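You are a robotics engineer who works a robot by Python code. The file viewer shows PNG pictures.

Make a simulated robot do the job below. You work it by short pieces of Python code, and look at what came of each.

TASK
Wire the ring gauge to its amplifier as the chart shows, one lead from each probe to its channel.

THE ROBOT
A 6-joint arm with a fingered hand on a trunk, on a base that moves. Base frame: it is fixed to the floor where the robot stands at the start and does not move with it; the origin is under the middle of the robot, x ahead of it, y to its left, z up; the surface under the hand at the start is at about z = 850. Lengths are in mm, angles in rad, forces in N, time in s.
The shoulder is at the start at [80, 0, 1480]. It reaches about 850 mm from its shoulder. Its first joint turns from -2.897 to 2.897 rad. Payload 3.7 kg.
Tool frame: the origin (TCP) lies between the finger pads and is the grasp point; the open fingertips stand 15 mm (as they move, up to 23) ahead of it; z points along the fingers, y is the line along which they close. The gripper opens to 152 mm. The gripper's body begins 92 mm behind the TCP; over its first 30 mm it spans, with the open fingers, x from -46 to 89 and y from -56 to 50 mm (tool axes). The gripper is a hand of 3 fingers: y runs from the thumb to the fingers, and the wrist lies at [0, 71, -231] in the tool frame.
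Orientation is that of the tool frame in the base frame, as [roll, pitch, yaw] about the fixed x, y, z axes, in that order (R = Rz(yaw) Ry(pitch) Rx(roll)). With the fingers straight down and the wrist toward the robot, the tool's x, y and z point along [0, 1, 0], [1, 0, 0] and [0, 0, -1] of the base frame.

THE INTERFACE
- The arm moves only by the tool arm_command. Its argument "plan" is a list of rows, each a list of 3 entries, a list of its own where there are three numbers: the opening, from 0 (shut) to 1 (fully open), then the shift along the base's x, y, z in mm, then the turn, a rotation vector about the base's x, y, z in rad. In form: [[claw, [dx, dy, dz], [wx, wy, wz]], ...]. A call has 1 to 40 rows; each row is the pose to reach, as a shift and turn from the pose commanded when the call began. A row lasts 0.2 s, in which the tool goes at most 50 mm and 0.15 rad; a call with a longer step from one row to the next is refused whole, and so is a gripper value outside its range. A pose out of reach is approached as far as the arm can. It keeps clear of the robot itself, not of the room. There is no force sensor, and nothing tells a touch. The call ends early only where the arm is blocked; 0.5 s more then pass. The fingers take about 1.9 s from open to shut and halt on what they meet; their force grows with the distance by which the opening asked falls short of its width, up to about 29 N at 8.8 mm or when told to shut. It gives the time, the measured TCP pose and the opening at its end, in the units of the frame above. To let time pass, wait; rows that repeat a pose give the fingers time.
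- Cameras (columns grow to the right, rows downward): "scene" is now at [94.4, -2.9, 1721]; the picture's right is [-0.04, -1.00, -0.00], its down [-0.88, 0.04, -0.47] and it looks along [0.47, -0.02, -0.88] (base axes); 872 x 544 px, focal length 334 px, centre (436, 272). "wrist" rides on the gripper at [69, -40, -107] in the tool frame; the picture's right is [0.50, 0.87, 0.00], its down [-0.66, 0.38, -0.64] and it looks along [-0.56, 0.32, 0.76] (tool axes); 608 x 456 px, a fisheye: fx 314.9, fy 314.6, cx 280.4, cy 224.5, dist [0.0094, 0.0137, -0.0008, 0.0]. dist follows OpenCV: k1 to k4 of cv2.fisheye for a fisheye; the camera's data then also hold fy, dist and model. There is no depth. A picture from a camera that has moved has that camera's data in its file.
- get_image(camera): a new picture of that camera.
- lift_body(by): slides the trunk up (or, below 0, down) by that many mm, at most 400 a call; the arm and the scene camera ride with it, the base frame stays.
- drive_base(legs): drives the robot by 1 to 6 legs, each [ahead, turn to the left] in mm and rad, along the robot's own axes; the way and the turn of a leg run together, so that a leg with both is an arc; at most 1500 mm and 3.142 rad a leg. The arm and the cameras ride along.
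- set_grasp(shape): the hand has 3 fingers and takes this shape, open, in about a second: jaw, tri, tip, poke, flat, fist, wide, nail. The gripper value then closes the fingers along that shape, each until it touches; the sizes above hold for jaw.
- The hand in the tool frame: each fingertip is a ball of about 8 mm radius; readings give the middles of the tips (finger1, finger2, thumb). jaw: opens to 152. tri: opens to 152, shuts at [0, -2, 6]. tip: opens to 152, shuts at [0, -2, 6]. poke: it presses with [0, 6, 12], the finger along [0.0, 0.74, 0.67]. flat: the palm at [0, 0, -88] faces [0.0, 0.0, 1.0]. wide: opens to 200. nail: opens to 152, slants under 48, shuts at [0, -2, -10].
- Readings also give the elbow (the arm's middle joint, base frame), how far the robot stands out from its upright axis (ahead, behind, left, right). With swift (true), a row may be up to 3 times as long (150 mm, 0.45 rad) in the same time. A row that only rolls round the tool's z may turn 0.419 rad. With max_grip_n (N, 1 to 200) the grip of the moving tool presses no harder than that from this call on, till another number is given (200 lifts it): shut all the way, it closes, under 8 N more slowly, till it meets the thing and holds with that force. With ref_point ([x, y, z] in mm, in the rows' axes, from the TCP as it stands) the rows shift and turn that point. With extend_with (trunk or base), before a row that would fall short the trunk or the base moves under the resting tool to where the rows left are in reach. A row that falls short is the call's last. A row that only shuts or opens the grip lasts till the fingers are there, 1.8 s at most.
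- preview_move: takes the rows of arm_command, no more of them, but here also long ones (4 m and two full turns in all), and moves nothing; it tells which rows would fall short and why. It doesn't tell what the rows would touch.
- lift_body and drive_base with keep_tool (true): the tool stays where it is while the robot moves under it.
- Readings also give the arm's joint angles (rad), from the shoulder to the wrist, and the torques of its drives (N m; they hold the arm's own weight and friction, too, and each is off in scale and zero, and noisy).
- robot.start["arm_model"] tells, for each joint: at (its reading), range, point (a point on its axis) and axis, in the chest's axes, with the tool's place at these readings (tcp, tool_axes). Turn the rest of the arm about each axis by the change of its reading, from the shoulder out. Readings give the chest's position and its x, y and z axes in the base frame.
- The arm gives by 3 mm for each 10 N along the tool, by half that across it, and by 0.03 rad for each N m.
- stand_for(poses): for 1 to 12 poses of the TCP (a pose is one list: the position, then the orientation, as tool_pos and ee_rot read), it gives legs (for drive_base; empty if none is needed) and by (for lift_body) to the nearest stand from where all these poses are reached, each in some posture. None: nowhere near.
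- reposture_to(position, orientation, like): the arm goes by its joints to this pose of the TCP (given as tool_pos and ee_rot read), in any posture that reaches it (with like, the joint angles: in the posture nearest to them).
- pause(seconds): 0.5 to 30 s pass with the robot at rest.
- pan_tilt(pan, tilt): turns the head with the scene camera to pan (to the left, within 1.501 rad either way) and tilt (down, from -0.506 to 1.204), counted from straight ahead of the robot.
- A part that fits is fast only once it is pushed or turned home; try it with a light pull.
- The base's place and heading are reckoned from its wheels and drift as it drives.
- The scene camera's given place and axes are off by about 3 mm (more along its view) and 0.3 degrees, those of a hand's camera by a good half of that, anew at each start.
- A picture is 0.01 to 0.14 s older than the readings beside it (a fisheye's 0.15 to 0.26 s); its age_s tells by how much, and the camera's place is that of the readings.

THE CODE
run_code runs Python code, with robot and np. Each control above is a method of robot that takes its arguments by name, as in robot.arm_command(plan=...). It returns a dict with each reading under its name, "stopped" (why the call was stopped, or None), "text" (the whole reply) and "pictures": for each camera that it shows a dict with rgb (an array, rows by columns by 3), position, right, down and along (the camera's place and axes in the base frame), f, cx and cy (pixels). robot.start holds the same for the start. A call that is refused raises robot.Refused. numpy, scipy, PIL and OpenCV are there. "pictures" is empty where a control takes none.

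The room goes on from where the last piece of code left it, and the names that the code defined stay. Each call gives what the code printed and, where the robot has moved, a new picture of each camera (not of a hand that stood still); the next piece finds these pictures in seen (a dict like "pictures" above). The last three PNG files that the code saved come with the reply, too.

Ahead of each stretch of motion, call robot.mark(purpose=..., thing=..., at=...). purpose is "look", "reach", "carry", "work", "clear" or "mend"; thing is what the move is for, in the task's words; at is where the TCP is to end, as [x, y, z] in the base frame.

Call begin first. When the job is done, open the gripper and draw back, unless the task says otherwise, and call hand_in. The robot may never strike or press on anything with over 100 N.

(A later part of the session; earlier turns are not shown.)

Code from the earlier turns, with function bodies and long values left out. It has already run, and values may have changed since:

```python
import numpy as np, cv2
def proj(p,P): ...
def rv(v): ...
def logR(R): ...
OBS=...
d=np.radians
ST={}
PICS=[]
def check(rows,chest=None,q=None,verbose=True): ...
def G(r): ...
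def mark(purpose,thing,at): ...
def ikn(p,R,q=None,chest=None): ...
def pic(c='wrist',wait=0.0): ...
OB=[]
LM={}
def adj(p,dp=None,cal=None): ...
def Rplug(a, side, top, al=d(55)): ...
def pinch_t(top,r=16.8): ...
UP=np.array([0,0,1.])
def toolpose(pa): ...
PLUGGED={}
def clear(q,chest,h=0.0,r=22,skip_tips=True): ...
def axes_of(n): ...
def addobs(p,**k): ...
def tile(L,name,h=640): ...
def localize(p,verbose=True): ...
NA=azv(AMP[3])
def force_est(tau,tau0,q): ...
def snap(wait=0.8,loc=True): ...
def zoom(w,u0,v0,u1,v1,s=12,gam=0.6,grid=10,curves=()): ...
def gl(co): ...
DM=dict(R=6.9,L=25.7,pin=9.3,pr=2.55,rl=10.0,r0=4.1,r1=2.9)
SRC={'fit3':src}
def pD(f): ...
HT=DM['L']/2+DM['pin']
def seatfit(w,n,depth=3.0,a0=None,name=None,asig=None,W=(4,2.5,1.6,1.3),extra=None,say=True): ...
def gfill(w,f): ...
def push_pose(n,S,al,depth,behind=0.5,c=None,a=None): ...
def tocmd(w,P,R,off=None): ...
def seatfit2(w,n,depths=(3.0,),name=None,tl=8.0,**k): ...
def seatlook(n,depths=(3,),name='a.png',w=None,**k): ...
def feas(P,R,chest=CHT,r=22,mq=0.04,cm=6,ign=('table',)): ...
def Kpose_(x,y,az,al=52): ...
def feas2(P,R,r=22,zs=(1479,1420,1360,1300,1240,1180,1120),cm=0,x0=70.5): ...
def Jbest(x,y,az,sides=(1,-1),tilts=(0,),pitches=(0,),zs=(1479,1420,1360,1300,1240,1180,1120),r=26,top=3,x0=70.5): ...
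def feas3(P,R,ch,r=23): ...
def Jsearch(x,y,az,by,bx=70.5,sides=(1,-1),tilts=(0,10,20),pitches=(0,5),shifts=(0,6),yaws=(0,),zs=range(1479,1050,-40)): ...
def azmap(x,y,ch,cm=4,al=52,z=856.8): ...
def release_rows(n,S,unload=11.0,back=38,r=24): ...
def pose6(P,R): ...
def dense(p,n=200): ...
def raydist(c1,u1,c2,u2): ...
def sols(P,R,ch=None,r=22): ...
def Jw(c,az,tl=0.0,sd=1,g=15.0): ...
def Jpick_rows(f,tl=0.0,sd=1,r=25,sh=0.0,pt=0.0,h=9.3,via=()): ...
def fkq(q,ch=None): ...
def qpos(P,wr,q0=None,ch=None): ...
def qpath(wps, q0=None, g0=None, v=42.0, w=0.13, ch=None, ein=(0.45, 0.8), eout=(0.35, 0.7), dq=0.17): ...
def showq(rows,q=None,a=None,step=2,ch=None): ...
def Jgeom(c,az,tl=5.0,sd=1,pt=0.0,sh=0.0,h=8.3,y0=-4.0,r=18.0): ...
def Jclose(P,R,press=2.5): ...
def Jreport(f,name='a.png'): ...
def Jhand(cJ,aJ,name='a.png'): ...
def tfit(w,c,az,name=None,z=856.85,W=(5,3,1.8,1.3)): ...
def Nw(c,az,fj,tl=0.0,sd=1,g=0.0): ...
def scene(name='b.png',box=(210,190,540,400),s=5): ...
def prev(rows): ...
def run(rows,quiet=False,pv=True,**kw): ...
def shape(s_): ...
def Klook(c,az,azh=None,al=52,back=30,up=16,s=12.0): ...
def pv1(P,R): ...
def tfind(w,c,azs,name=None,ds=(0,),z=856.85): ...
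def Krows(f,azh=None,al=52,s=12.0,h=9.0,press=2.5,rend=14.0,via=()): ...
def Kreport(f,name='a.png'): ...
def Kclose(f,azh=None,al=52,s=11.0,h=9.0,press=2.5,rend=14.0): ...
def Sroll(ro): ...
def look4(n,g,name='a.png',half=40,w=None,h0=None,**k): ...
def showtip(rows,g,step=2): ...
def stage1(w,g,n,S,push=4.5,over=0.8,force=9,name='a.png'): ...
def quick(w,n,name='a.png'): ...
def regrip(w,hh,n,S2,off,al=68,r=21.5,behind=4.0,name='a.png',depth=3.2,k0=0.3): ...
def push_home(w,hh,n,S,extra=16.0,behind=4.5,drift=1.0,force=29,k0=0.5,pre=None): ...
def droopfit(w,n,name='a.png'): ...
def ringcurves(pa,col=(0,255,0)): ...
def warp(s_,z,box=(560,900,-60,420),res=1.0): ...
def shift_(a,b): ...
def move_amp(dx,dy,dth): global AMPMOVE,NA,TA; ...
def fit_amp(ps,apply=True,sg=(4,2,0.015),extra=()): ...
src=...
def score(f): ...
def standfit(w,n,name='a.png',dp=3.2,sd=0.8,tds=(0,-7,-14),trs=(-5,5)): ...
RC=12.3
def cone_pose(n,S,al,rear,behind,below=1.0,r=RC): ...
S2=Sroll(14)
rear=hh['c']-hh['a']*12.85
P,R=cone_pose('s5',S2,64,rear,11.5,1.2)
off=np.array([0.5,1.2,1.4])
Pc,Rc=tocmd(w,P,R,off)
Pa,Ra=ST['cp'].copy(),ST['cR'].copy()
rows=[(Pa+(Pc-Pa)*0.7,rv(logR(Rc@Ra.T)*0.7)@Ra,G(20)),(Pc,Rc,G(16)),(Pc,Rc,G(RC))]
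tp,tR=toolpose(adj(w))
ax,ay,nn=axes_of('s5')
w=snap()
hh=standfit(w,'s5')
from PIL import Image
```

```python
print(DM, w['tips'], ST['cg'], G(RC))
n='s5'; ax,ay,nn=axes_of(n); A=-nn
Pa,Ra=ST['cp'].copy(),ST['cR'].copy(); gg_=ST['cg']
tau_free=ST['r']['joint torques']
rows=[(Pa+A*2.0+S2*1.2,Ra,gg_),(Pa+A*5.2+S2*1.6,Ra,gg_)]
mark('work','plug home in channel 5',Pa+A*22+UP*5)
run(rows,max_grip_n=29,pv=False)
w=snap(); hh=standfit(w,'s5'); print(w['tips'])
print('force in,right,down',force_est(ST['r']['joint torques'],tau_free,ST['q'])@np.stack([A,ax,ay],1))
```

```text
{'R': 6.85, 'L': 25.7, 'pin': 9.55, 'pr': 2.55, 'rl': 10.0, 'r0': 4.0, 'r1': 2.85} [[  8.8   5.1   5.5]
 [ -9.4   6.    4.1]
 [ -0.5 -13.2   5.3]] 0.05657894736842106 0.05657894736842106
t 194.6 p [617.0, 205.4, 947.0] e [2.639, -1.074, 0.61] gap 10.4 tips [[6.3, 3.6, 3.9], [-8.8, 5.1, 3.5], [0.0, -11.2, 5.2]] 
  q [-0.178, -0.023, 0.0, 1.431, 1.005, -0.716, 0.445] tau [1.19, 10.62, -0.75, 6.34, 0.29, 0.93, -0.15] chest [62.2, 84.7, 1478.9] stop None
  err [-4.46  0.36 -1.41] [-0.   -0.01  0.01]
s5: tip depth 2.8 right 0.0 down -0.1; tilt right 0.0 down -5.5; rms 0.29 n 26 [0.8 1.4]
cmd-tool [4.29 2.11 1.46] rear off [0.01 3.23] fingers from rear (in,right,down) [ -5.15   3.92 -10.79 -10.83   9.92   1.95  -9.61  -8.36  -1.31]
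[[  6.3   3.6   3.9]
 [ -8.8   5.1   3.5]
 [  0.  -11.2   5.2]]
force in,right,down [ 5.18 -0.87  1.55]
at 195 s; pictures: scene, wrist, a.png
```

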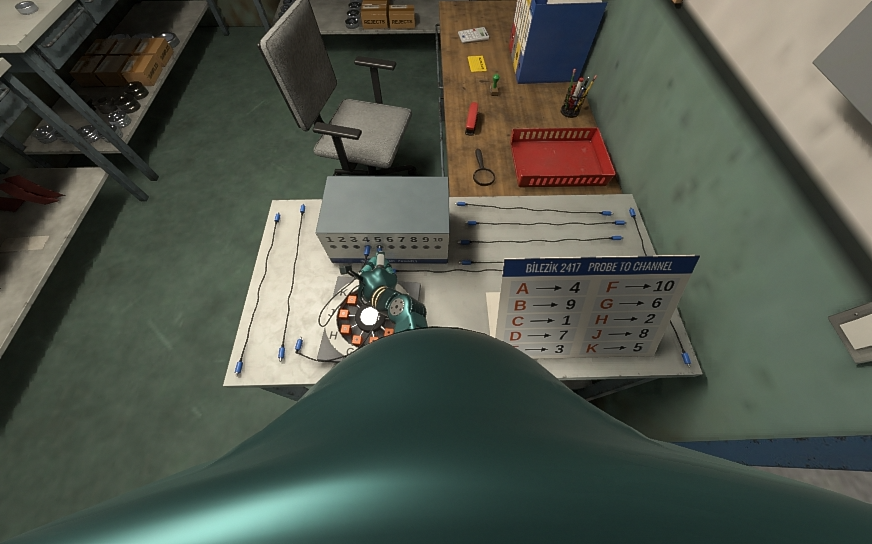

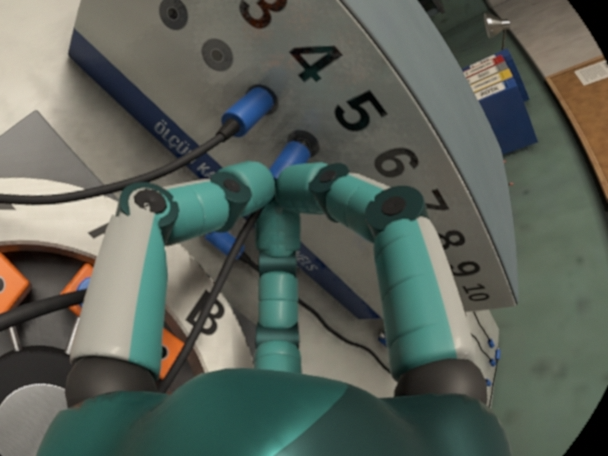

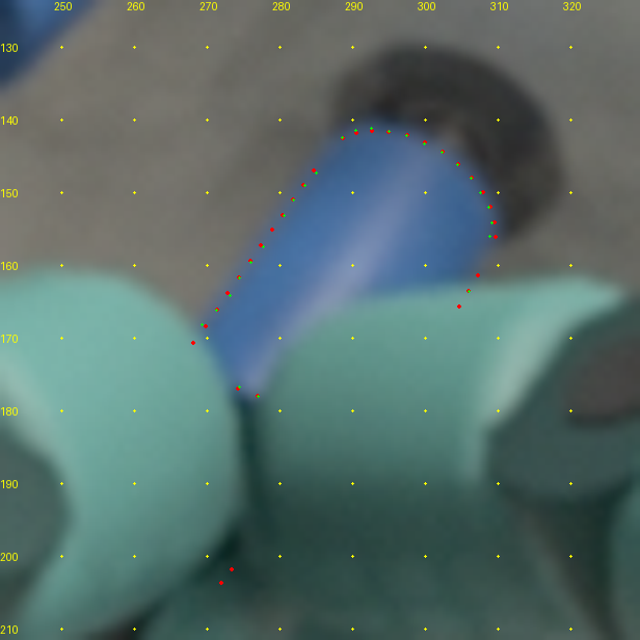

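```python
for p in PICS:
    if 'tips' not in p or p.get('model')!='fisheye': continue
    t=np.array(p['tips']); print(p.get('id'),np.round(p['tcp']),'r',np.round(np.hypot(t[:,0],t[:,1]),1),'z',t[:,2],'ang',np.round(np.degrees(np.arctan2(t[:,1],t[:,0]))),'zt',np.round(p['R'][:,2],2))
```

```text
[2.8 5.  6.4] ang [ 33. 151. -90.] zt [ 0.73  0.32 -0.61]
18 [525.  60. 912.] r [ 8.  13.5 13.6] z [2.8 5.  6.4] ang [ 33. 151. -90.] zt [ 0.73  0.32 -0.61]
W15 [525.  61. 870.] r [18.6 19.5 18.9] z [4.9 5.2 5.9] ang [ 29. 148. -89.] zt [ 0.73  0.32 -0.61]
W16 [526.  67. 868.] r [ 4.4 14.9 14.1] z [0.6 4.2 5.4] ang [ 28. 151. -86.] zt [ 0.73  0.32 -0.6 ]
W17 [527.  67. 913.] r [ 9.  15.2 14.7] z [2.9 4.6 4.9] ang [ 31. 150. -89.] zt [ 0.73  0.32 -0.61]
W18 [ 408.  332. 1015.] r [10.3 16.  13.7] z [4.  5.4 6.9] ang [ 27. 152. -91.] zt [ 0.57  0.56 -0.6 ]
W19 [621. 240. 958.] r [10.3 15.2 13.7] z [4.  5.8 6.9] ang [ 27. 146. -91.] zt [ 0.72 -0.21 -0.66]
W20 [633. 235. 955.] r [10.3 15.2 13.7] z [4.  5.8 6.9] ang [ 27. 146. -91.] zt [ 0.73 -0.14 -0.67]
W21 [639. 236. 956.] r [10.3 15.2 13.7] z [4.  5.8 6.9] ang [ 27. 146. -91.] zt [ 0.73 -0.14 -0.67]
P27 [641. 238. 956.] r [ 7.5 14.5 13.7] z [2.6 5.  4.8] ang [ 28. 152. -92.] zt [ 0.72 -0.14 -0.68]
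P28 [641. 237. 957.] r [ 1.9 12.6 10.7] z [-1.   4.6  3.9] ang [ 21. 151. -94.] zt [ 0.73 -0.14 -0.67]
P29 [642. 236. 957.] r [ 0.6 12.6 10.7] z [-1.3  4.6  3.9] ang [  0. 151. -94.] zt [ 0.72 -0.14 -0.68]
P30 [632. 236. 958.] r [ 3.5 11.3 11.2] z [2.  5.7 4.5] ang [ 25. 147. -91.] zt [ 0.73 -0.14 -0.67]
W26 [629. 237. 956.] r [ 6.8 10.  10.6] z [2.9 4.5 4.5] ang [ 25. 145. -88.] zt [ 0.73 -0.13 -0.67]
W27 [628. 236. 963.] r [9.2 8.3 8.9] z [5.7 5.4 5.1] ang [ 28. 143. -93.] zt [ 0.73 -0.13 -0.67]
W28 [618. 237. 963.] r [24.8 24.3 23.8] z [5.2 6.  6.5] ang [ 30. 150. -89.] zt [ 0.73 -0.14 -0.67]
W29 [610. 241. 946.] r [24.8 24.3 23.8] z [5.2 6.  6.5] ang [ 30. 150. -89.] zt [ 0.95 -0.06 -0.31]
W30 [629. 237. 946.] r [13.  12.9 14.6] z [5.  5.  5.5] ang [ 31. 153. -89.] zt [ 0.95 -0.06 -0.31]
W31 [629. 236. 940.] r [22.  21.9 22. ] z [6.1 6.2 6.2] ang [ 30. 150. -91.] zt [ 0.99 -0.06 -0.16]
W32 [634. 237. 939.] r [22.  21.9 22. ] z [6.1 6.2 6.2] ang [ 30. 150. -91.] zt [ 0.96 -0.06 -0.27]
W33 [634. 237. 939.] r [11.7 14.3 17. ] z [3.  4.  5.2] ang [ 34. 148. -89.] zt [ 0.96 -0.06 -0.27]
W34 [633. 236. 950.] r [ 5.5 14.3 17. ] z [0.9 4.  5.2] ang [ 29. 148. -89.] zt [ 0.89 -0.05 -0.45]
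P40 [633. 234. 954.] r [ 3.1 13.  15.6] z [0.  3.7 4.5] ang [ 29. 146. -90.] zt [ 0.89 -0.05 -0.45]
P41 [635. 234. 953.] r [ 3.1 13.  14.1] z [0.  3.7 4.6] ang [ 29. 146. -92.] zt [ 0.89 -0.05 -0.45]
P42 [638. 234. 954.] r [ 1.7 12.6 13.9] z [-0.1  3.4  3.8] ang [ 33. 149. -89.] zt [ 0.89 -0.05 -0.46]
P43 [646. 233. 956.] r [ 0.  11.8 12.1] z [-0.6  4.5  3.4] ang [  0. 149. -93.] zt [ 0.89 -0.05 -0.45]
P44 [645. 233. 957.] r [ 1.7 11.8 12.1] z [-0.8  4.5  3.4] ang [-21. 149. -93.] zt [ 0.89 -0.05 -0.45]
P45 [642. 234. 957.] r [ 1.9 10.7 11.5] z [-0.4  4.6  3.6] ang [ 28. 150. -89.] zt [ 0.9  -0.05 -0.44]
P46 [621. 234. 965.] r [25.4 22.9 24.1] z [6.7 6.2 6.1] ang [ 31. 150. -91.] zt [ 0.89 -0.05 -0.45]
P47 [621. 236. 944.] r [20.8 19.9 19.6] z [6.  6.7 5.5] ang [ 30. 149. -90.] zt [ 0.98 -0.09 -0.16]
P48 [624. 236. 944.] r [11.5 13.4 12.5] z [5.4 5.4 5.3] ang [ 30. 151. -94.] zt [ 0.98 -0.09 -0.16]
P49 [624. 236. 943.] r [10.3 12.3 11.7] z [4.5 5.6 4.6] ang [ 28. 152. -89.] zt [ 0.98 -0.09 -0.16]
P50 [632. 237. 946.] r [10.3 13.  13.1] z [4.5 4.7 4.2] ang [ 28. 152. -91.] zt [ 0.98 -0.09 -0.16]
P51 [612. 238. 981.] r [22.4 22.6 22.1] z [5.6 6.  6. ] ang [ 29. 150. -90.] zt [ 0.82 -0.05 -0.57]
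P53 [526. -64. 901.] r [22.4 22.6 22.1] z [5.6 6.  5.8] ang [ 29. 150. -90.] zt [ 0.65 -0.48 -0.6 ]
P54 [538. -72. 912.] r [ 3.2 13.8 13. ] z [-2.3  3.9  4.5] ang [ 18. 150. -92.] zt [ 0.65 -0.47 -0.6 ]
P55 [531. -50. 871.] r [ 2.8 16.8 15.7] z [-0.9  4.5  4.9] ang [ 32. 151. -90.] zt [ 0.69 -0.42 -0.59]
P56 [531. -50. 871.] r [ 2.8 16.8 15.7] z [-0.9  4.5  4.9] ang [ 32. 151. -90.] zt [ 0.69 -0.42 -0.59]
P57 [530. -50. 873.] r [23.4 23.  23.3] z [6.1 6.5 5.8] ang [ 30. 150. -87.] zt [ 0.68 -0.42 -0.59]
P58 [536. -52. 868.] r [ 6.  12.9 15.2] z [0.7 2.  3.2] ang [ 33. 152. -91.] zt [ 0.69 -0.39 -0.6 ]
P59 [528. -48. 898.] r [11.3 13.4 16. ] z [4.9 3.7 4.7] ang [ 30. 150. -89.] zt [ 0.69 -0.39 -0.61]
P60 [546. 232. 946.] r [ 9.4 12.5 16.1] z [4.5 5.2 6.1] ang [ 30. 150. -91.] zt [ 0.06  0.52 -0.85]
P61 [548. 232. 926.] r [11.1 11.5 13. ] z [4.4 5.3 4.5] ang [ 37. 148. -88.] zt [ 0.05  0.55 -0.83]
P62 [525. 280. 966.] r [23.4 22.6 23.9] z [5.7 5.4 6.5] ang [ 30. 148. -91.] zt [ 0.69 -0.4  -0.6 ]
P63 [531. 234. 951.] r [25.3 27.2 25.7] z [5.4 5.9 6.1] ang [ 31. 149. -92.] zt [ 0.75  0.24 -0.62]
P64 [550. 243. 914.] r [ 8.1 14.  15.5] z [1.6 4.6 6.6] ang [ 29. 149. -90.] zt [ 0.75  0.26 -0.61]
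P65 [550. 233. 929.] r [ 9.4 12.3 17.5] z [3.3 4.1 7.1] ang [ 31. 154. -89.] zt [ 0.08  0.61 -0.79]
P66 [545. 236. 918.] r [ 6.  12.2 17.5] z [2.4 4.  7.1] ang [ 31. 151. -89.] zt [ 0.1   0.58 -0.81]
P67 [550. 242. 934.] r [21.5 23.4 23.5] z [6.3 5.8 5.2] ang [ 30. 152. -91.] zt [ 0.01  0.4  -0.92]
P68 [551. 242. 928.] r [12.4 11.8 10.8] z [6.  4.6 5.2] ang [ 26. 151. -89.] zt [ 0.03  0.41 -0.91]
P69 [551. 227. 969.] r [23.8 24.2 24.1] z [6.6 5.2 5.7] ang [ 29. 151. -90.] zt [ 0.01  0.4  -0.91]
P71 [ 383.  325. 1069.] r [26.2 27.9 26.5] z [6.1 6.5 5.6] ang [ 29. 150. -92.] zt [-0. -0. -1.]
P73 [ 385.  402. 1070.] r [26.2 27.9 26.5] z [6.1 6.5 5.6] ang [ 29. 150. -92.] zt [ 0. -0. -1.]
P74 [379. 418. 866.] r [11.5 10.5 18.9] z [2.7 2.7 6.2] ang [ 32. 150. -90.] zt [-0.  0. -1.]
P75 [379. 418. 866.] r [11.  11.3 18.9] z [2.9 3.1 6.2] ang [ 32. 152. -90.] zt [ 0.  0. -1.]
P76 [376. 418. 863.] r [15.  16.9 19. ] z [3.2 3.5 4.2] ang [ 29. 150. -90.] zt [ 0.01  0.09 -1.  ]
P77 [368. 419. 885.] r [12.9 14.4 18. ] z [3.9 3.8 5. ] ang [ 32. 152. -90.] zt [ 0.01  0.09 -1.  ]
P78 [369. 420. 885.] r [14.4 14.4 18. ] z [4.  3.8 5. ] ang [ 31. 152. -90.] zt [ 0.01  0.09 -1.  ]
P79 [378. 419. 893.] r [25.6 27.2 29.8] z [ -9.9 -10.5  -6.8] ang [ 30. 150. -90.] zt [ 0.  0. -1.]
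P80 [380. 420. 849.] r [21.3 21.4 23.5] z [-10.4  -9.6 -10.2] ang [ 30. 148. -90.] zt [-0.01  0.05 -1.  ]
P81 [380. 421. 849.] r [17.7 16.3 17.7] z [-10.6 -11.3  -9.8] ang [ 31. 149. -89.] zt [-0.01  0.06 -1.  ]
P82 [376. 420. 871.] r [17.5 14.3 17.7] z [-10.5 -10.7  -9.8] ang [ 27. 150. -89.] zt [-0.01  0.05 -1.  ]
P83 [376. 420. 871.] r [17.5 14.3 17.7] z [-10.5 -10.7  -9.8] ang [ 27. 150. -89.] zt [-0.01  0.05 -1.  ]
P85 [ 406.  225. 1057.] r [16.3 15.9 17.6] z [-10.  -10.4  -9.9] ang [ 27. 149. -91.] zt [ 0.81  0.29 -0.52]
P87 [456.  25. 935.] r [83.2 83.5 84.1] z [7.2 5.4 6.8] ang [ 30. 150. -90.] zt [ 0.79 -0.16 -0.59]
P88 [456.  17. 886.] r [22.4 23.2 23.4] z [5.7 5.2 6. ] ang [ 31. 149. -91.] zt [ 0.49 -0.62 -0.62]
P89 [456.  17. 886.] r [22.4 23.2 23.4] z [5.7 5.2 6. ] ang [ 31. 149. -91.] zt [ 0.49 -0.62 -0.62]
P90 [474.  32. 871.] r [ 9.4 12.7 13.1] z [1.8 4.4 3. ] ang [ 34. 150. -90.] zt [ 0.49 -0.6  -0.63]
P91 [483.  13. 875.] r [20.4 22.1 22.4] z [4.1 4.5 5.6] ang [ 28. 148. -90.] zt [ 0.49 -0.62 -0.62]
P92 [484.  15. 868.] r [12.7 14.7 14.8] z [3.6 3.4 3.7] ang [ 29. 150. -90.] zt [ 0.51 -0.6  -0.61]
P93 [623. 199. 952.] r [ 5.6 14.6 13.6] z [1.3 4.8 4.9] ang [ 30. 148. -90.] zt [ 0.81  0.25 -0.54]
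P94 [636. 200. 955.] r [ 3.9 13.8 13.6] z [0.  5.1 4.9] ang [ 18. 148. -90.] zt [ 0.79  0.23 -0.56]
P95 [622. 204. 947.] r [11.6 17.7 20.8] z [1.2 4.7 6.1] ang [ 35. 152. -91.] zt [ 0.9   0.15 -0.4 ]
P96 [640. 205. 947.] r [10.6 14.7 14. ] z [3.2 5.  4.9] ang [ 28. 152. -90.] zt [ 0.9   0.15 -0.4 ]
P97 [618. 206. 947.] r [22.5 22.7 21.7] z [7.1 7.3 6.1] ang [ 29. 152. -92.] zt [ 0.93  0.02 -0.37]
P98 [624. 208. 942.] r [6.1 9.7 7.7] z [1.1 4.6 3. ] ang [ 30. 149. -94.] zt [ 0.92  0.02 -0.38]
P99 [615. 207. 944.] r [23.1 23.7 28.6] z [5.9 5.6 7.3] ang [ 30. 149. -90.] zt [ 0.93  0.02 -0.37]
P101 [616. 206. 946.] r [10.2 11.2 13.2] z [5.5 4.1 5.3] ang [ 30. 147. -92.] zt [ 0.91  0.05 -0.42]
P102 [616. 206. 946.] r [10.2 11.2 13.2] z [5.5 4.1 5.3] ang [ 30. 147. -92.] zt [ 0.91  0.05 -0.42]
P103 [617. 205. 947.] r [ 7.3 10.2 11.2] z [3.9 3.5 5.2] ang [ 30. 150. -90.] zt [ 0.91  0.05 -0.42]
at 195 s; pictures: none, as the robot has not moved
```

```python
Pa,Ra=ST['cp'].copy(),ST['cR'].copy()
mark('mend','plug in channel 5',Pa-A*2)
rows=[(Pa-A*3.5+UP*0.5,Ra,G(14.5)),(Pa-A*3.0+UP*1.0,Ra,G(19))]
run(rows,max_grip_n=12,pv=False)
w=snap(); hh=standfit(w,'s5'); print(w['tips'])
print('force in,right,down',force_est(ST['r']['joint torques'],tau_free,ST['q'])@np.stack([A,ax,ay],1))
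```

```text
t 195.8 p [618.8, 205.6, 948.2] e [2.637, -1.073, 0.612] gap 21.9 tips [[15.8, 9.0, 5.7], [-16.9, 10.5, 6.1], [0.0, -20.0, 5.9]] 
  q [-0.182, -0.026, 0.0, 1.442, 0.997, -0.714, 0.457] tau [0.48, 8.86, -0.72, 6.1, 0.31, 0.55, -0.06] chest [64.0, 85.1, 1478.3] stop None
  err [ 0.34  0.35 -1.21] [-0.01 -0.01  0.01]
s5: tip depth 3.4 right 0.1 down -0.2; tilt right 2.1 down -7.7; rms 0.42 n 54 [0.7 0.9]
cmd-tool [0.18 1.45 2.01] rear off [-1.15  4.45] fingers from rear (in,right,down) [  1.46   6.25 -21.3  -10.07  17.41   7.23 -10.59 -16.55  -0.67]
[[ 15.8   9.    5.7]
 [-16.9  10.5   6.1]
 [  0.  -20.    5.9]]
force in,right,down [ 0.99 -0.54  0.46]
at 196 s; pictures: scene, wrist, a.png
```

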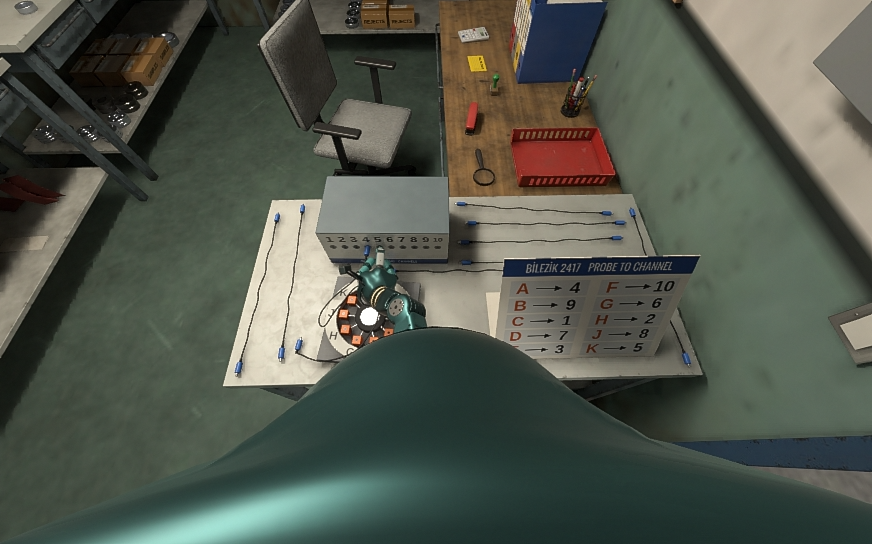

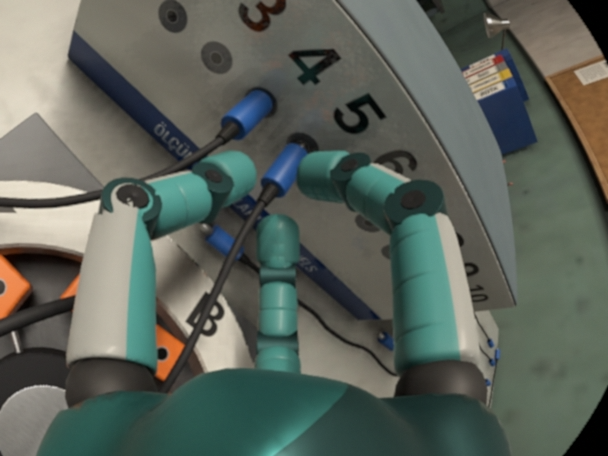

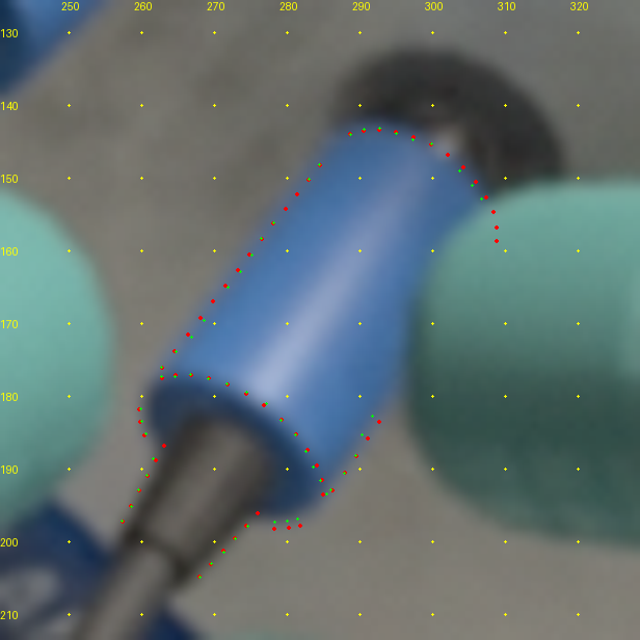

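```python
rear=hh['c']-hh['a']*DM['L']/2
tp,tR=toolpose(adj(w)); off=ST['cp']-tp
m=pinch_t('f1',12.1); m[2]=5.2
up_=S2-hh['a']*(S2@hh['a']); up_/=np.linalg.norm(up_)
P=rear-hh['a']*5.8-up_*2.6-tR@m
print('shift',(P-tp)@np.stack([A,ax,ay],1))
Pc=P+off; Ra=ST['cR'].copy()
mark('work','plug home in channel 5',Pc+A*18+UP*4)
rows=[(Pc,Ra,G(15.5)),(Pc,Ra,G(8))]
run(rows,max_grip_n=5,pv=False)
w=snap(); hh=standfit(w,'s5'); print(w['tips'])
print('force in,right,down',force_est(ST['r']['joint torques'],tau_free,ST['q'])@np.stack([A,ax,ay],1))
```

```text
shift [ 4.09 -2.02  3.54]
t 197.6 p [621.7, 207.0, 946.4] e [2.635, -1.076, 0.614] gap 8.7 tips [[9.8, 6.5, 6.2], [-11.7, 6.1, 6.5], [0.0, -11.1, 6.3]] 
  q [-0.187, -0.01, 0.0, 1.414, 1.009, -0.703, 0.44] tau [0.56, 8.86, -0.66, 5.14, 0.3, 0.42, 0.04] chest [63.8, 85.2, 1478.4] stop None
  err [-0.98  0.02  0.53] [-0.   -0.01  0.01]
s5: tip depth 3.4 right 0.1 down -0.6; tilt right 0.7 down -11.7; rms 0.36 n 28 [1.1 2.5]
cmd-tool [1.77 1.37 0.13] rear off [-0.37  6.58] fingers from rear (in,right,down) [  1.2    2.84 -15.73  -6.61   8.86   3.38  -6.18 -10.93  -3.01]
[[  9.8   6.5   6.2]
 [-11.7   6.1   6.5]
 [  0.  -11.1   6.3]]
force in,right,down [ 3.59 -1.56  3.48]
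at 198 s; pictures: scene, wrist, a.png
```

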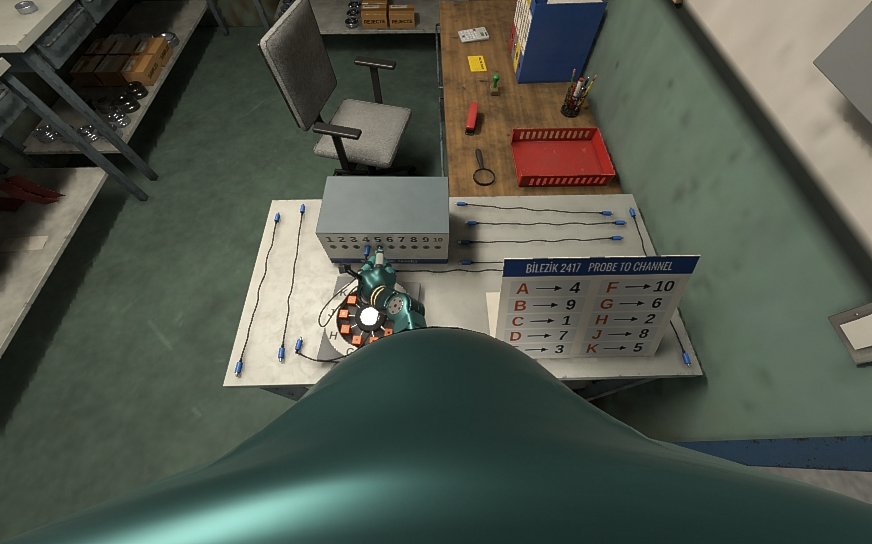

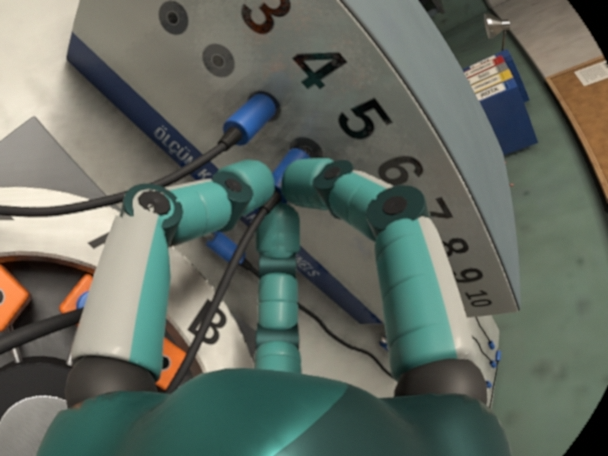

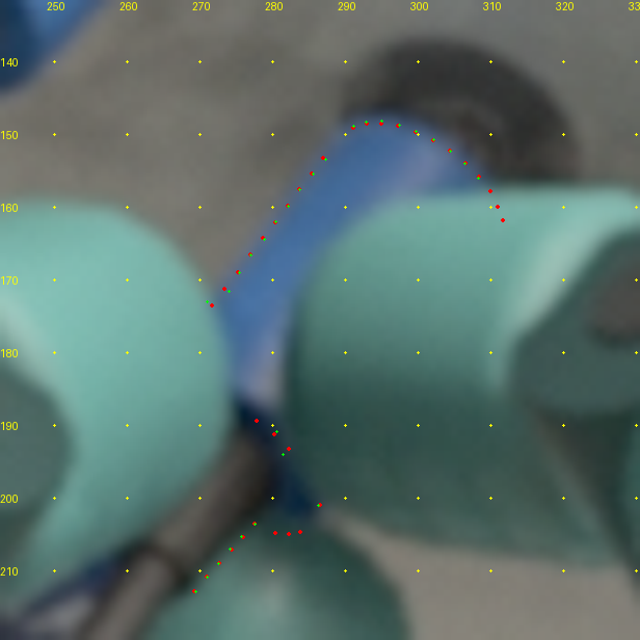

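```python
Pa,Ra=ST['cp'].copy(),ST['cR'].copy()
rows=[(Pa+UP*3.0+A*1.5+ax*0.3,Ra,G(8)),(Pa+UP*5.5+A*4.5+ax*0.6,Ra,G(8))]
run(rows,max_grip_n=6,pv=False)
def rep(n,off,tau0):
    w=snap(); hh=standfit(w,n,sd=3.0); ax,ay,nn=axes_of(n); M=np.stack([-nn,ax,ay],1); tp,tR=toolpose(adj(w))
    print('tips',w['tips'].ravel(),'\nforce in,right,down',force_est(ST['r']['joint torques'],tau0,ST['q'])@M,'lag',(ST['cp']-tp-off)@M)
    print('fingers from home rear',((w['tips']@tR.T+tp-(LM[n]+nn*DM['L']))@M).ravel()); return w,hh
w,hh=rep('s5',off,tau_free)
```

```text
t 198.4 p [623.6, 206.8, 950.6] e [2.646, -1.069, 0.605] gap 9.2 tips [[8.4, 5.1, 6.7], [-10.2, 5.8, 5.5], [-0.1, -11.1, 5.2]] 
  q [-0.182, -0.009, 0.0, 1.429, 0.99, -0.723, 0.468] tau [1.12, 12.1, -0.61, 7.27, 0.21, 1.15, -0.23] chest [64.7, 84.5, 1478.7] stop None
  err [-3.53  0.72 -0.77] [-0.   -0.    0.01]
s5: tip depth 4.0 right 0.2 down -0.4; tilt right -0.9 down -7.7; rms 0.26 n 23 [3.3 7.7]
cmd-tool [5.61 1.15 2.  ] rear off [0.73 4.31] fingers from rear (in,right,down) [  1.39   1.41 -15.25  -6.57   7.76   0.38  -6.74 -11.25  -4.75]
tips [  8.4   5.1   6.7 -10.2   5.8   5.5  -0.1 -11.1   5.2] 
force in,right,down [ 6.98 -1.54  0.77] lag [ 5.44 -0.07  0.02]
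fingers from home rear [ -3.85   2.14 -10.95 -11.81   8.49   4.68 -11.99 -10.52  -0.44]
at 198 s; pictures: scene, wrist, a.png
```

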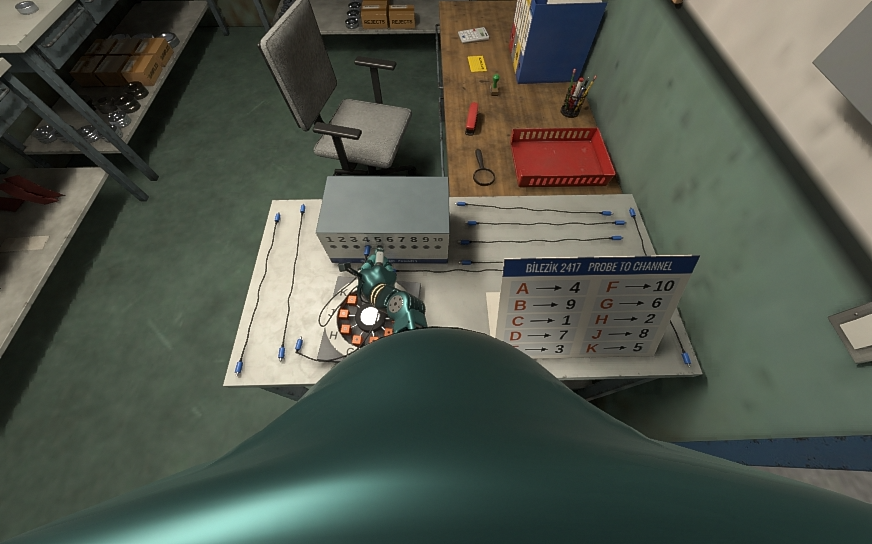

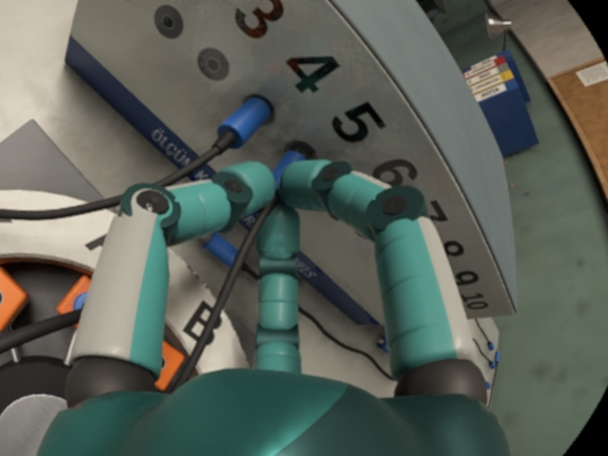

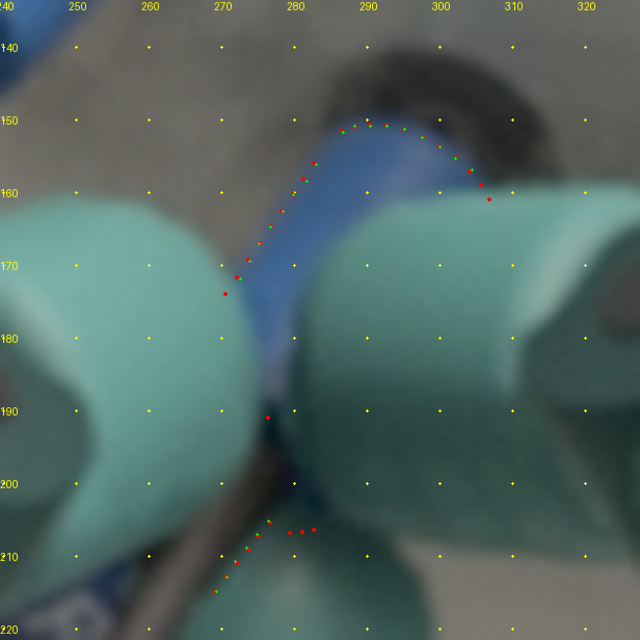

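```python
L_=[]
for p in PICS[-4:]:
    if p.get('model')!='fisheye': continue
    pa=adj(p); ax,ay,nn=axes_of('s5'); cv=[]
    for td,col in ((0,(0,255,0)),(4,(255,255,0)),(8,(255,0,0)),(12,(255,0,255))):
        a=A*np.cos(d(td))-ay*np.sin(d(td)); t=LM['s5']+A*3.2; e=t-a*(DM['pin']+DM['L']+DM['rl']); u=np.cross(a,UP); u/=np.linalg.norm(u); v=np.cross(a,u); th=np.linspace(0,2*np.pi,30)
        cv.append((proj(pa,[e+2.85*(u*np.cos(x)+v*np.sin(x)) for x in th]),col))
    L_.append(zoom(p,235,150,315,230,s=8,gam=0.55,curves=cv))
tile(L_[-3:],'a.png')
```

```text
at 198 s; pictures: a.png
```

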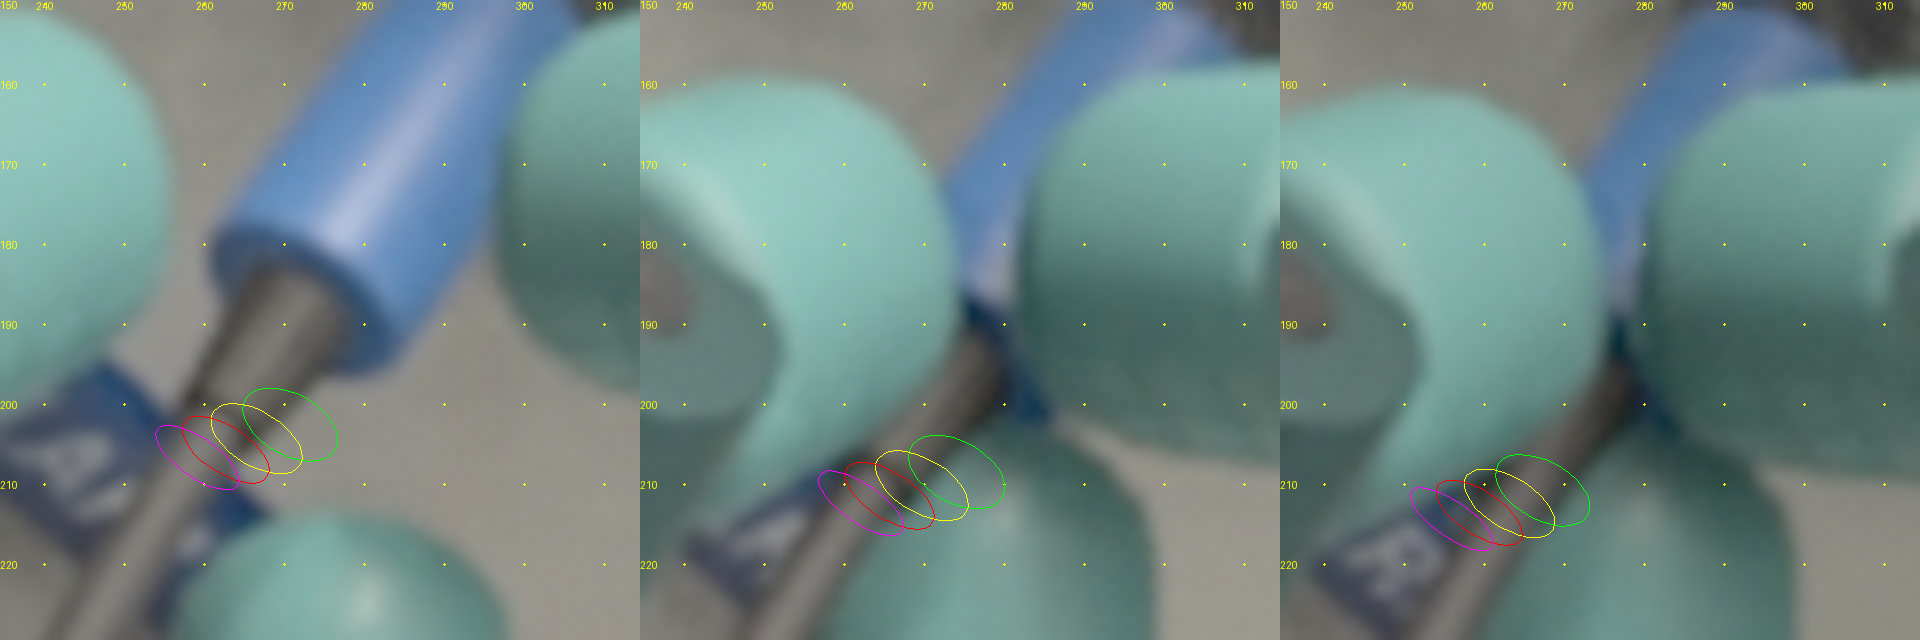

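```python
Pa,Ra=ST['cp'].copy(),ST['cR'].copy()
rows=[(Pa+UP*2.0+A*1.5,Ra,G(8)),(Pa+UP*2.6+A*4.5,Ra,G(8)),(Pa+UP*2.6+A*7.0,Ra,G(8))]
run(rows,max_grip_n=7,pv=False)
w,hh=rep('s5',off,tau_free)
```

```text
t 199.5 p [625.7, 205.8, 952.8] e [2.653, -1.065, 0.599] gap 9.5 tips [[9.2, 4.6, 4.6], [-10.2, 5.8, 5.5], [-0.1, -11.1, 5.2]] 
  q [-0.175, 0.002, 0.0, 1.431, 0.979, -0.738, 0.482] tau [1.71, 15.64, -0.72, 8.04, 0.23, 2.22, -0.55] chest [60.6, 84.7, 1477.9] stop None
  err [-8.41  0.2  -1.17] [-0.    0.01  0.01]
s5: tip depth 5.4 right 0.1 down 0.1; tilt right 0.8 down 3.1; rms 0.31 n 22 [3.4 8.5]
cmd-tool [9.04 1.01 1.47] rear off [-0.42 -1.8 ] fingers from rear (in,right,down) [  2.16   2.14 -13.71  -4.15   9.     3.37  -4.37 -10.01  -1.75]
tips [  9.2   4.6   4.6 -10.2   5.8   5.5  -0.1 -11.1   5.2] 
force in,right,down [15.45 -2.77  1.86] lag [ 8.87 -0.16  0.54]
fingers from home rear [ -1.94   1.72 -15.51  -8.26   8.58   1.57  -8.48 -10.43  -3.55]
at 199 s; pictures: scene, wrist, a.png
```

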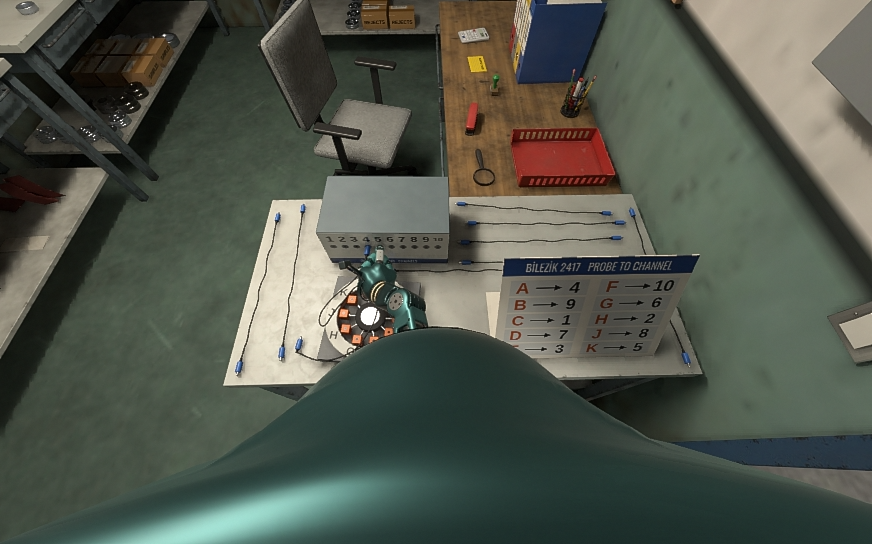

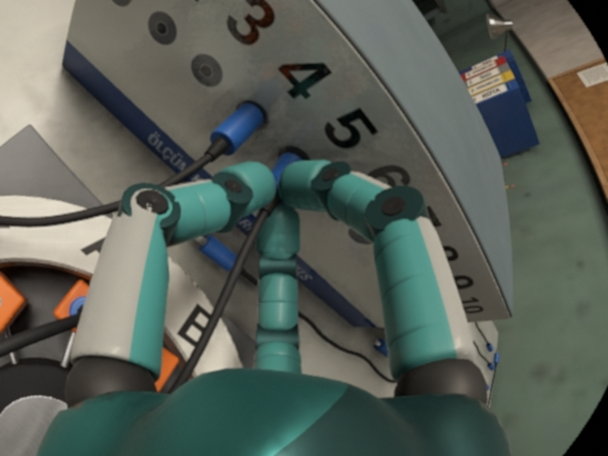

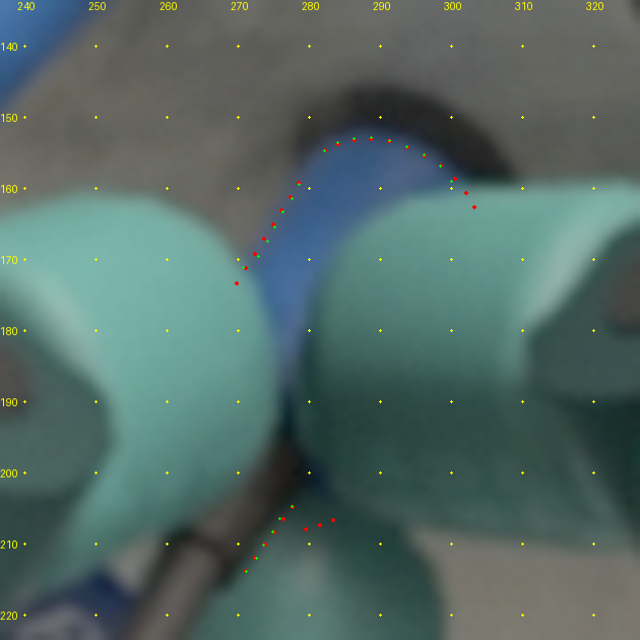

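```python
Pa,Ra=ST['cp'].copy(),ST['cR'].copy()
rows=[(Pa+A*3.0-UP*0.6,Ra,G(8)),(Pa+A*5.0-UP*1.0,Ra,G(8))]
run(rows,max_grip_n=7,pv=False)
w,hh=rep('s5',off,tau_free)
```

```text
t 200.1 p [630.7, 205.7, 951.8] e [2.653, -1.065, 0.599] gap 9.6 tips [[7.3, 5.3, 5.6], [-10.2, 5.8, 5.5], [-0.3, -10.0, 5.5]] 
  q [-0.173, 0.016, 0.0, 1.408, 0.988, -0.737, 0.471] tau [1.5, 16.34, -0.64, 8.38, 0.34, 2.22, -0.59] chest [60.4, 84.5, 1478.0] stop None
  err [-8.4   0.44 -1.17] [-0.    0.01  0.01]
s5: tip depth 3.2 right -0.2 down 0.0; tilt right -5.0 down 0.0; rms 9.00 n 0 None
cmd-tool [9.6  0.88 2.29] rear off [2.85 0.  ] fingers from rear (in,right,down) [  9.05  -0.09 -11.76   2.41   5.63   3.39   2.65 -12.31  -1.69]
tips [  7.3   5.3   5.6 -10.2   5.8   5.5  -0.3 -10.    5.5] 
force in,right,down [16.32 -3.6   1.75] lag [ 9.44 -0.07 -0.28]
fingers from home rear [  2.82   2.76 -11.76  -3.83   8.48   3.39  -3.59  -9.46  -1.69]
at 200 s; pictures: scene, wrist
```

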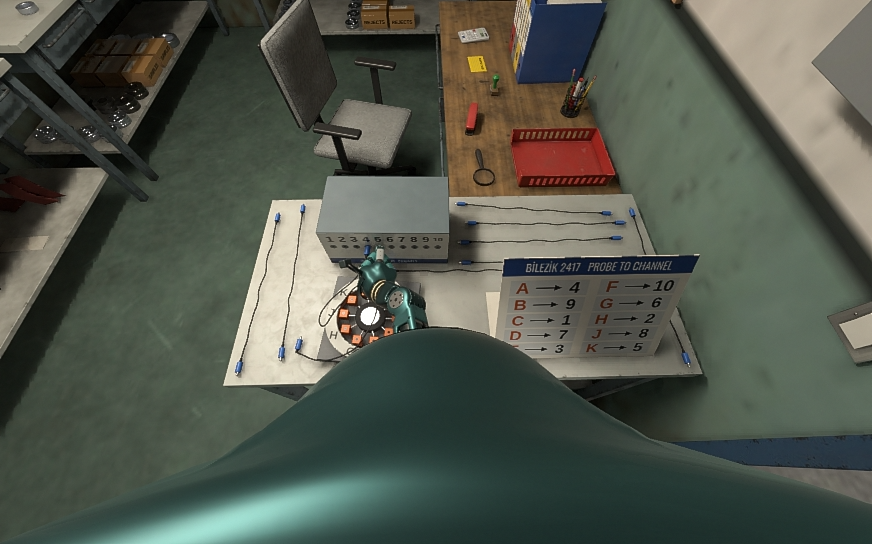

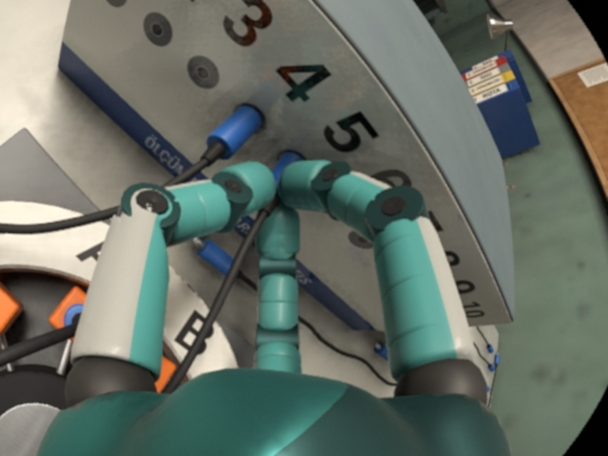

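```python
print([ (o[1],np.round(o[2:4],1)) for o in OB if o[0] is w], w['dp'])
x=fit_amp([w],apply=False)
wprev=PICS[-2]; print(wprev['id']); x=fit_amp([wprev],apply=False)
ax,ay,nn=axes_of('s5'); th=np.linspace(0,2*np.pi,30)
L_=[]
for p in (wprev,w):
    pa=adj(p); cv=[(proj(pa,[LM[k]+r_*(ax*np.cos(t)+ay*np.sin(t)) for t in th]),(0,255,0)) for k in ('s2','s3','s4','s5') for r_ in (8.3,)]
    L_.append(zoom(p,135,10,325,200,s=4,gam=0.7,curves=cv))
tile(L_,'a.png')
```

```text
[('s2', array([157. ,  29.1])), ('s3', array([202.5,  72.2]))] [-0.79 -1.76  0.26 -0.    0.   -0.  ]
amp shift [1.44 1.91] -2.1 mrad; sd [1.31 0.79] 7.7 cost 1.5
P107
amp shift [1.73 0.23] -1.2 mrad; sd [1.24 0.73] 7.5 cost 0.5
at 200 s; pictures: a.png
```

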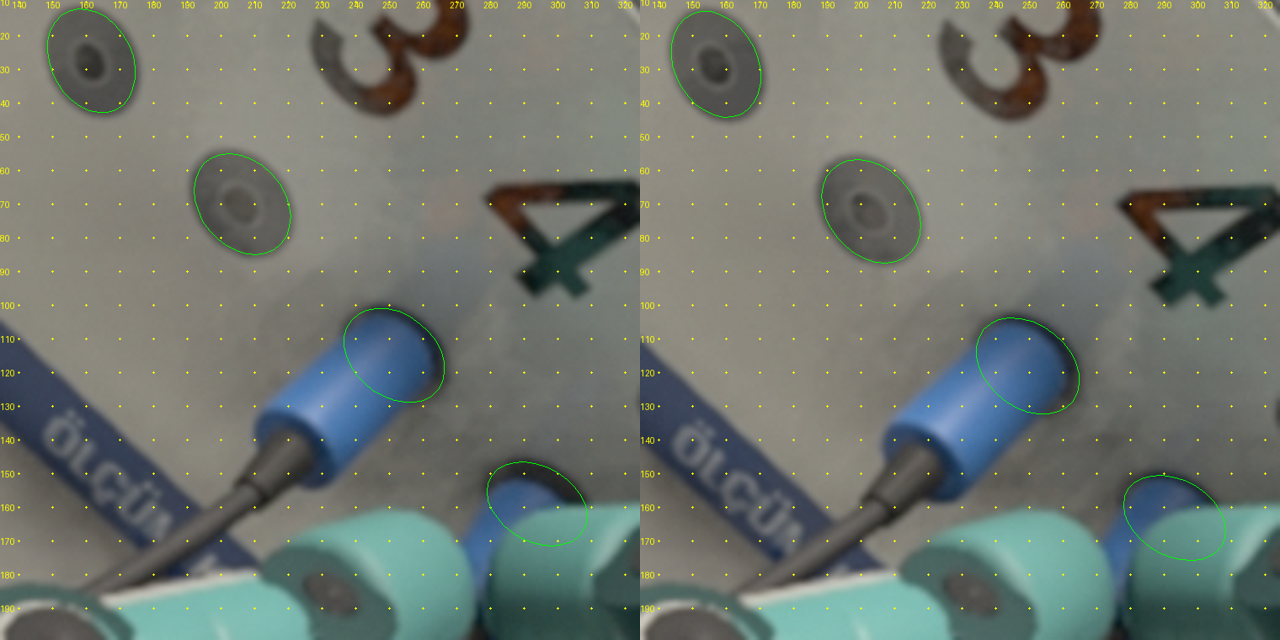

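```python
rows=release_rows('s5',S2,unload=9.0,back=40); 
rows[0]=(rows[0][0],rows[0][1],G(12)); rows[1]=(rows[1][0],rows[1][1],G(18)); rows[2]=(rows[2][0],rows[2][1],G(23))
check(rows); mark('clear','plug in channel 5',rows[-1][0])
run(rows,max_grip_n=12,pv=False)
w=snap(loc=False); print([o[1] for o in OB if o[0] is w]); x=fit_amp([w],apply=False); localize(w,False); hh=quick(w,'s5')
```

```text
rows 6 q end [-0.2  -0.12  1.63  0.9  -0.76  0.59] min q5 -0.76 min q3 1.40 {'amp': (10, 17, 0), 'chart': (170, 13, 0), 'gauge': (54, 29, 2), 'wall': (638, 6, 5), 'table': (74, 29, 2), 'ring': (30, 29, 2), 'plugs': (-4, 22, 2)}
t 201.8 p [584.3, 203.5, 970.1] e [2.638, -1.072, 0.608] gap 31.8 tips [[21.5, 11.9, 5.9], [-21.2, 11.2, 6.0], [-0.3, -23.8, 5.4]] 
  q [-0.199, -0.138, 0.0, 1.639, 0.909, -0.75, 0.578] tau [0.53, 7.84, -0.63, 5.9, 0.42, 0.74, -0.14] chest [64.6, 83.9, 1478.4] stop None
  err [-1.62 -0.97 -0.76] [-0.01 -0.    0.  ]
['s2', 's3', 'B', 'C']
amp shift [0.47 0.13] -2.6 mrad; sd [1.13 0.43] 9.2 cost 1.4
s5: tip depth 9.6 right -0.1 down 0.2; tilt right 0.0 down 0.3; rms 0.40 n 56 [0.8 0.9]
at 202 s; pictures: scene, wrist, a.png
```

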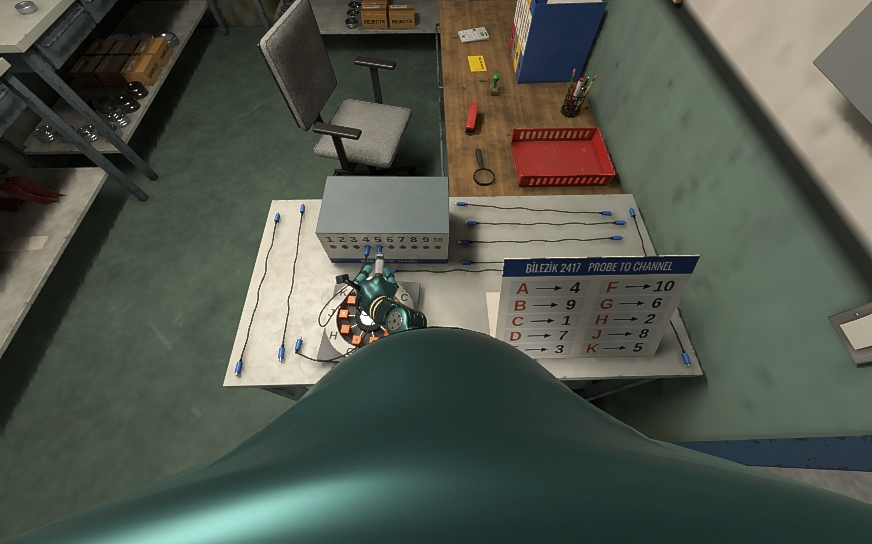

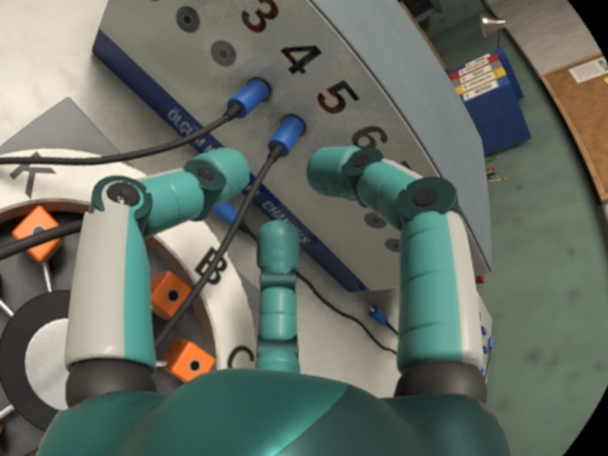

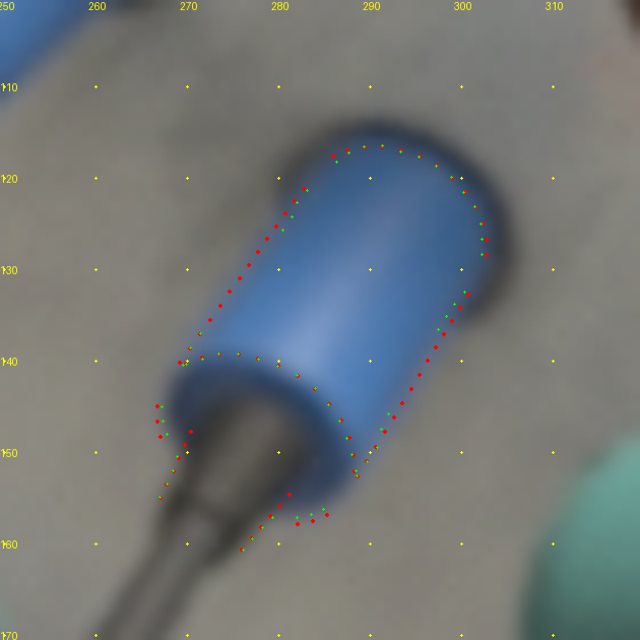

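```python
PLUGGED['s5']=(LM['s5'].copy(),-NA.copy())
s_=scene('b.png',box=(215,190,475,400),s=6)
print(OBS.keys())
```

```text
dict_keys(['amp', 'chart', 'gauge', 'wall', 'table'])
at 202 s; pictures: b.png
```

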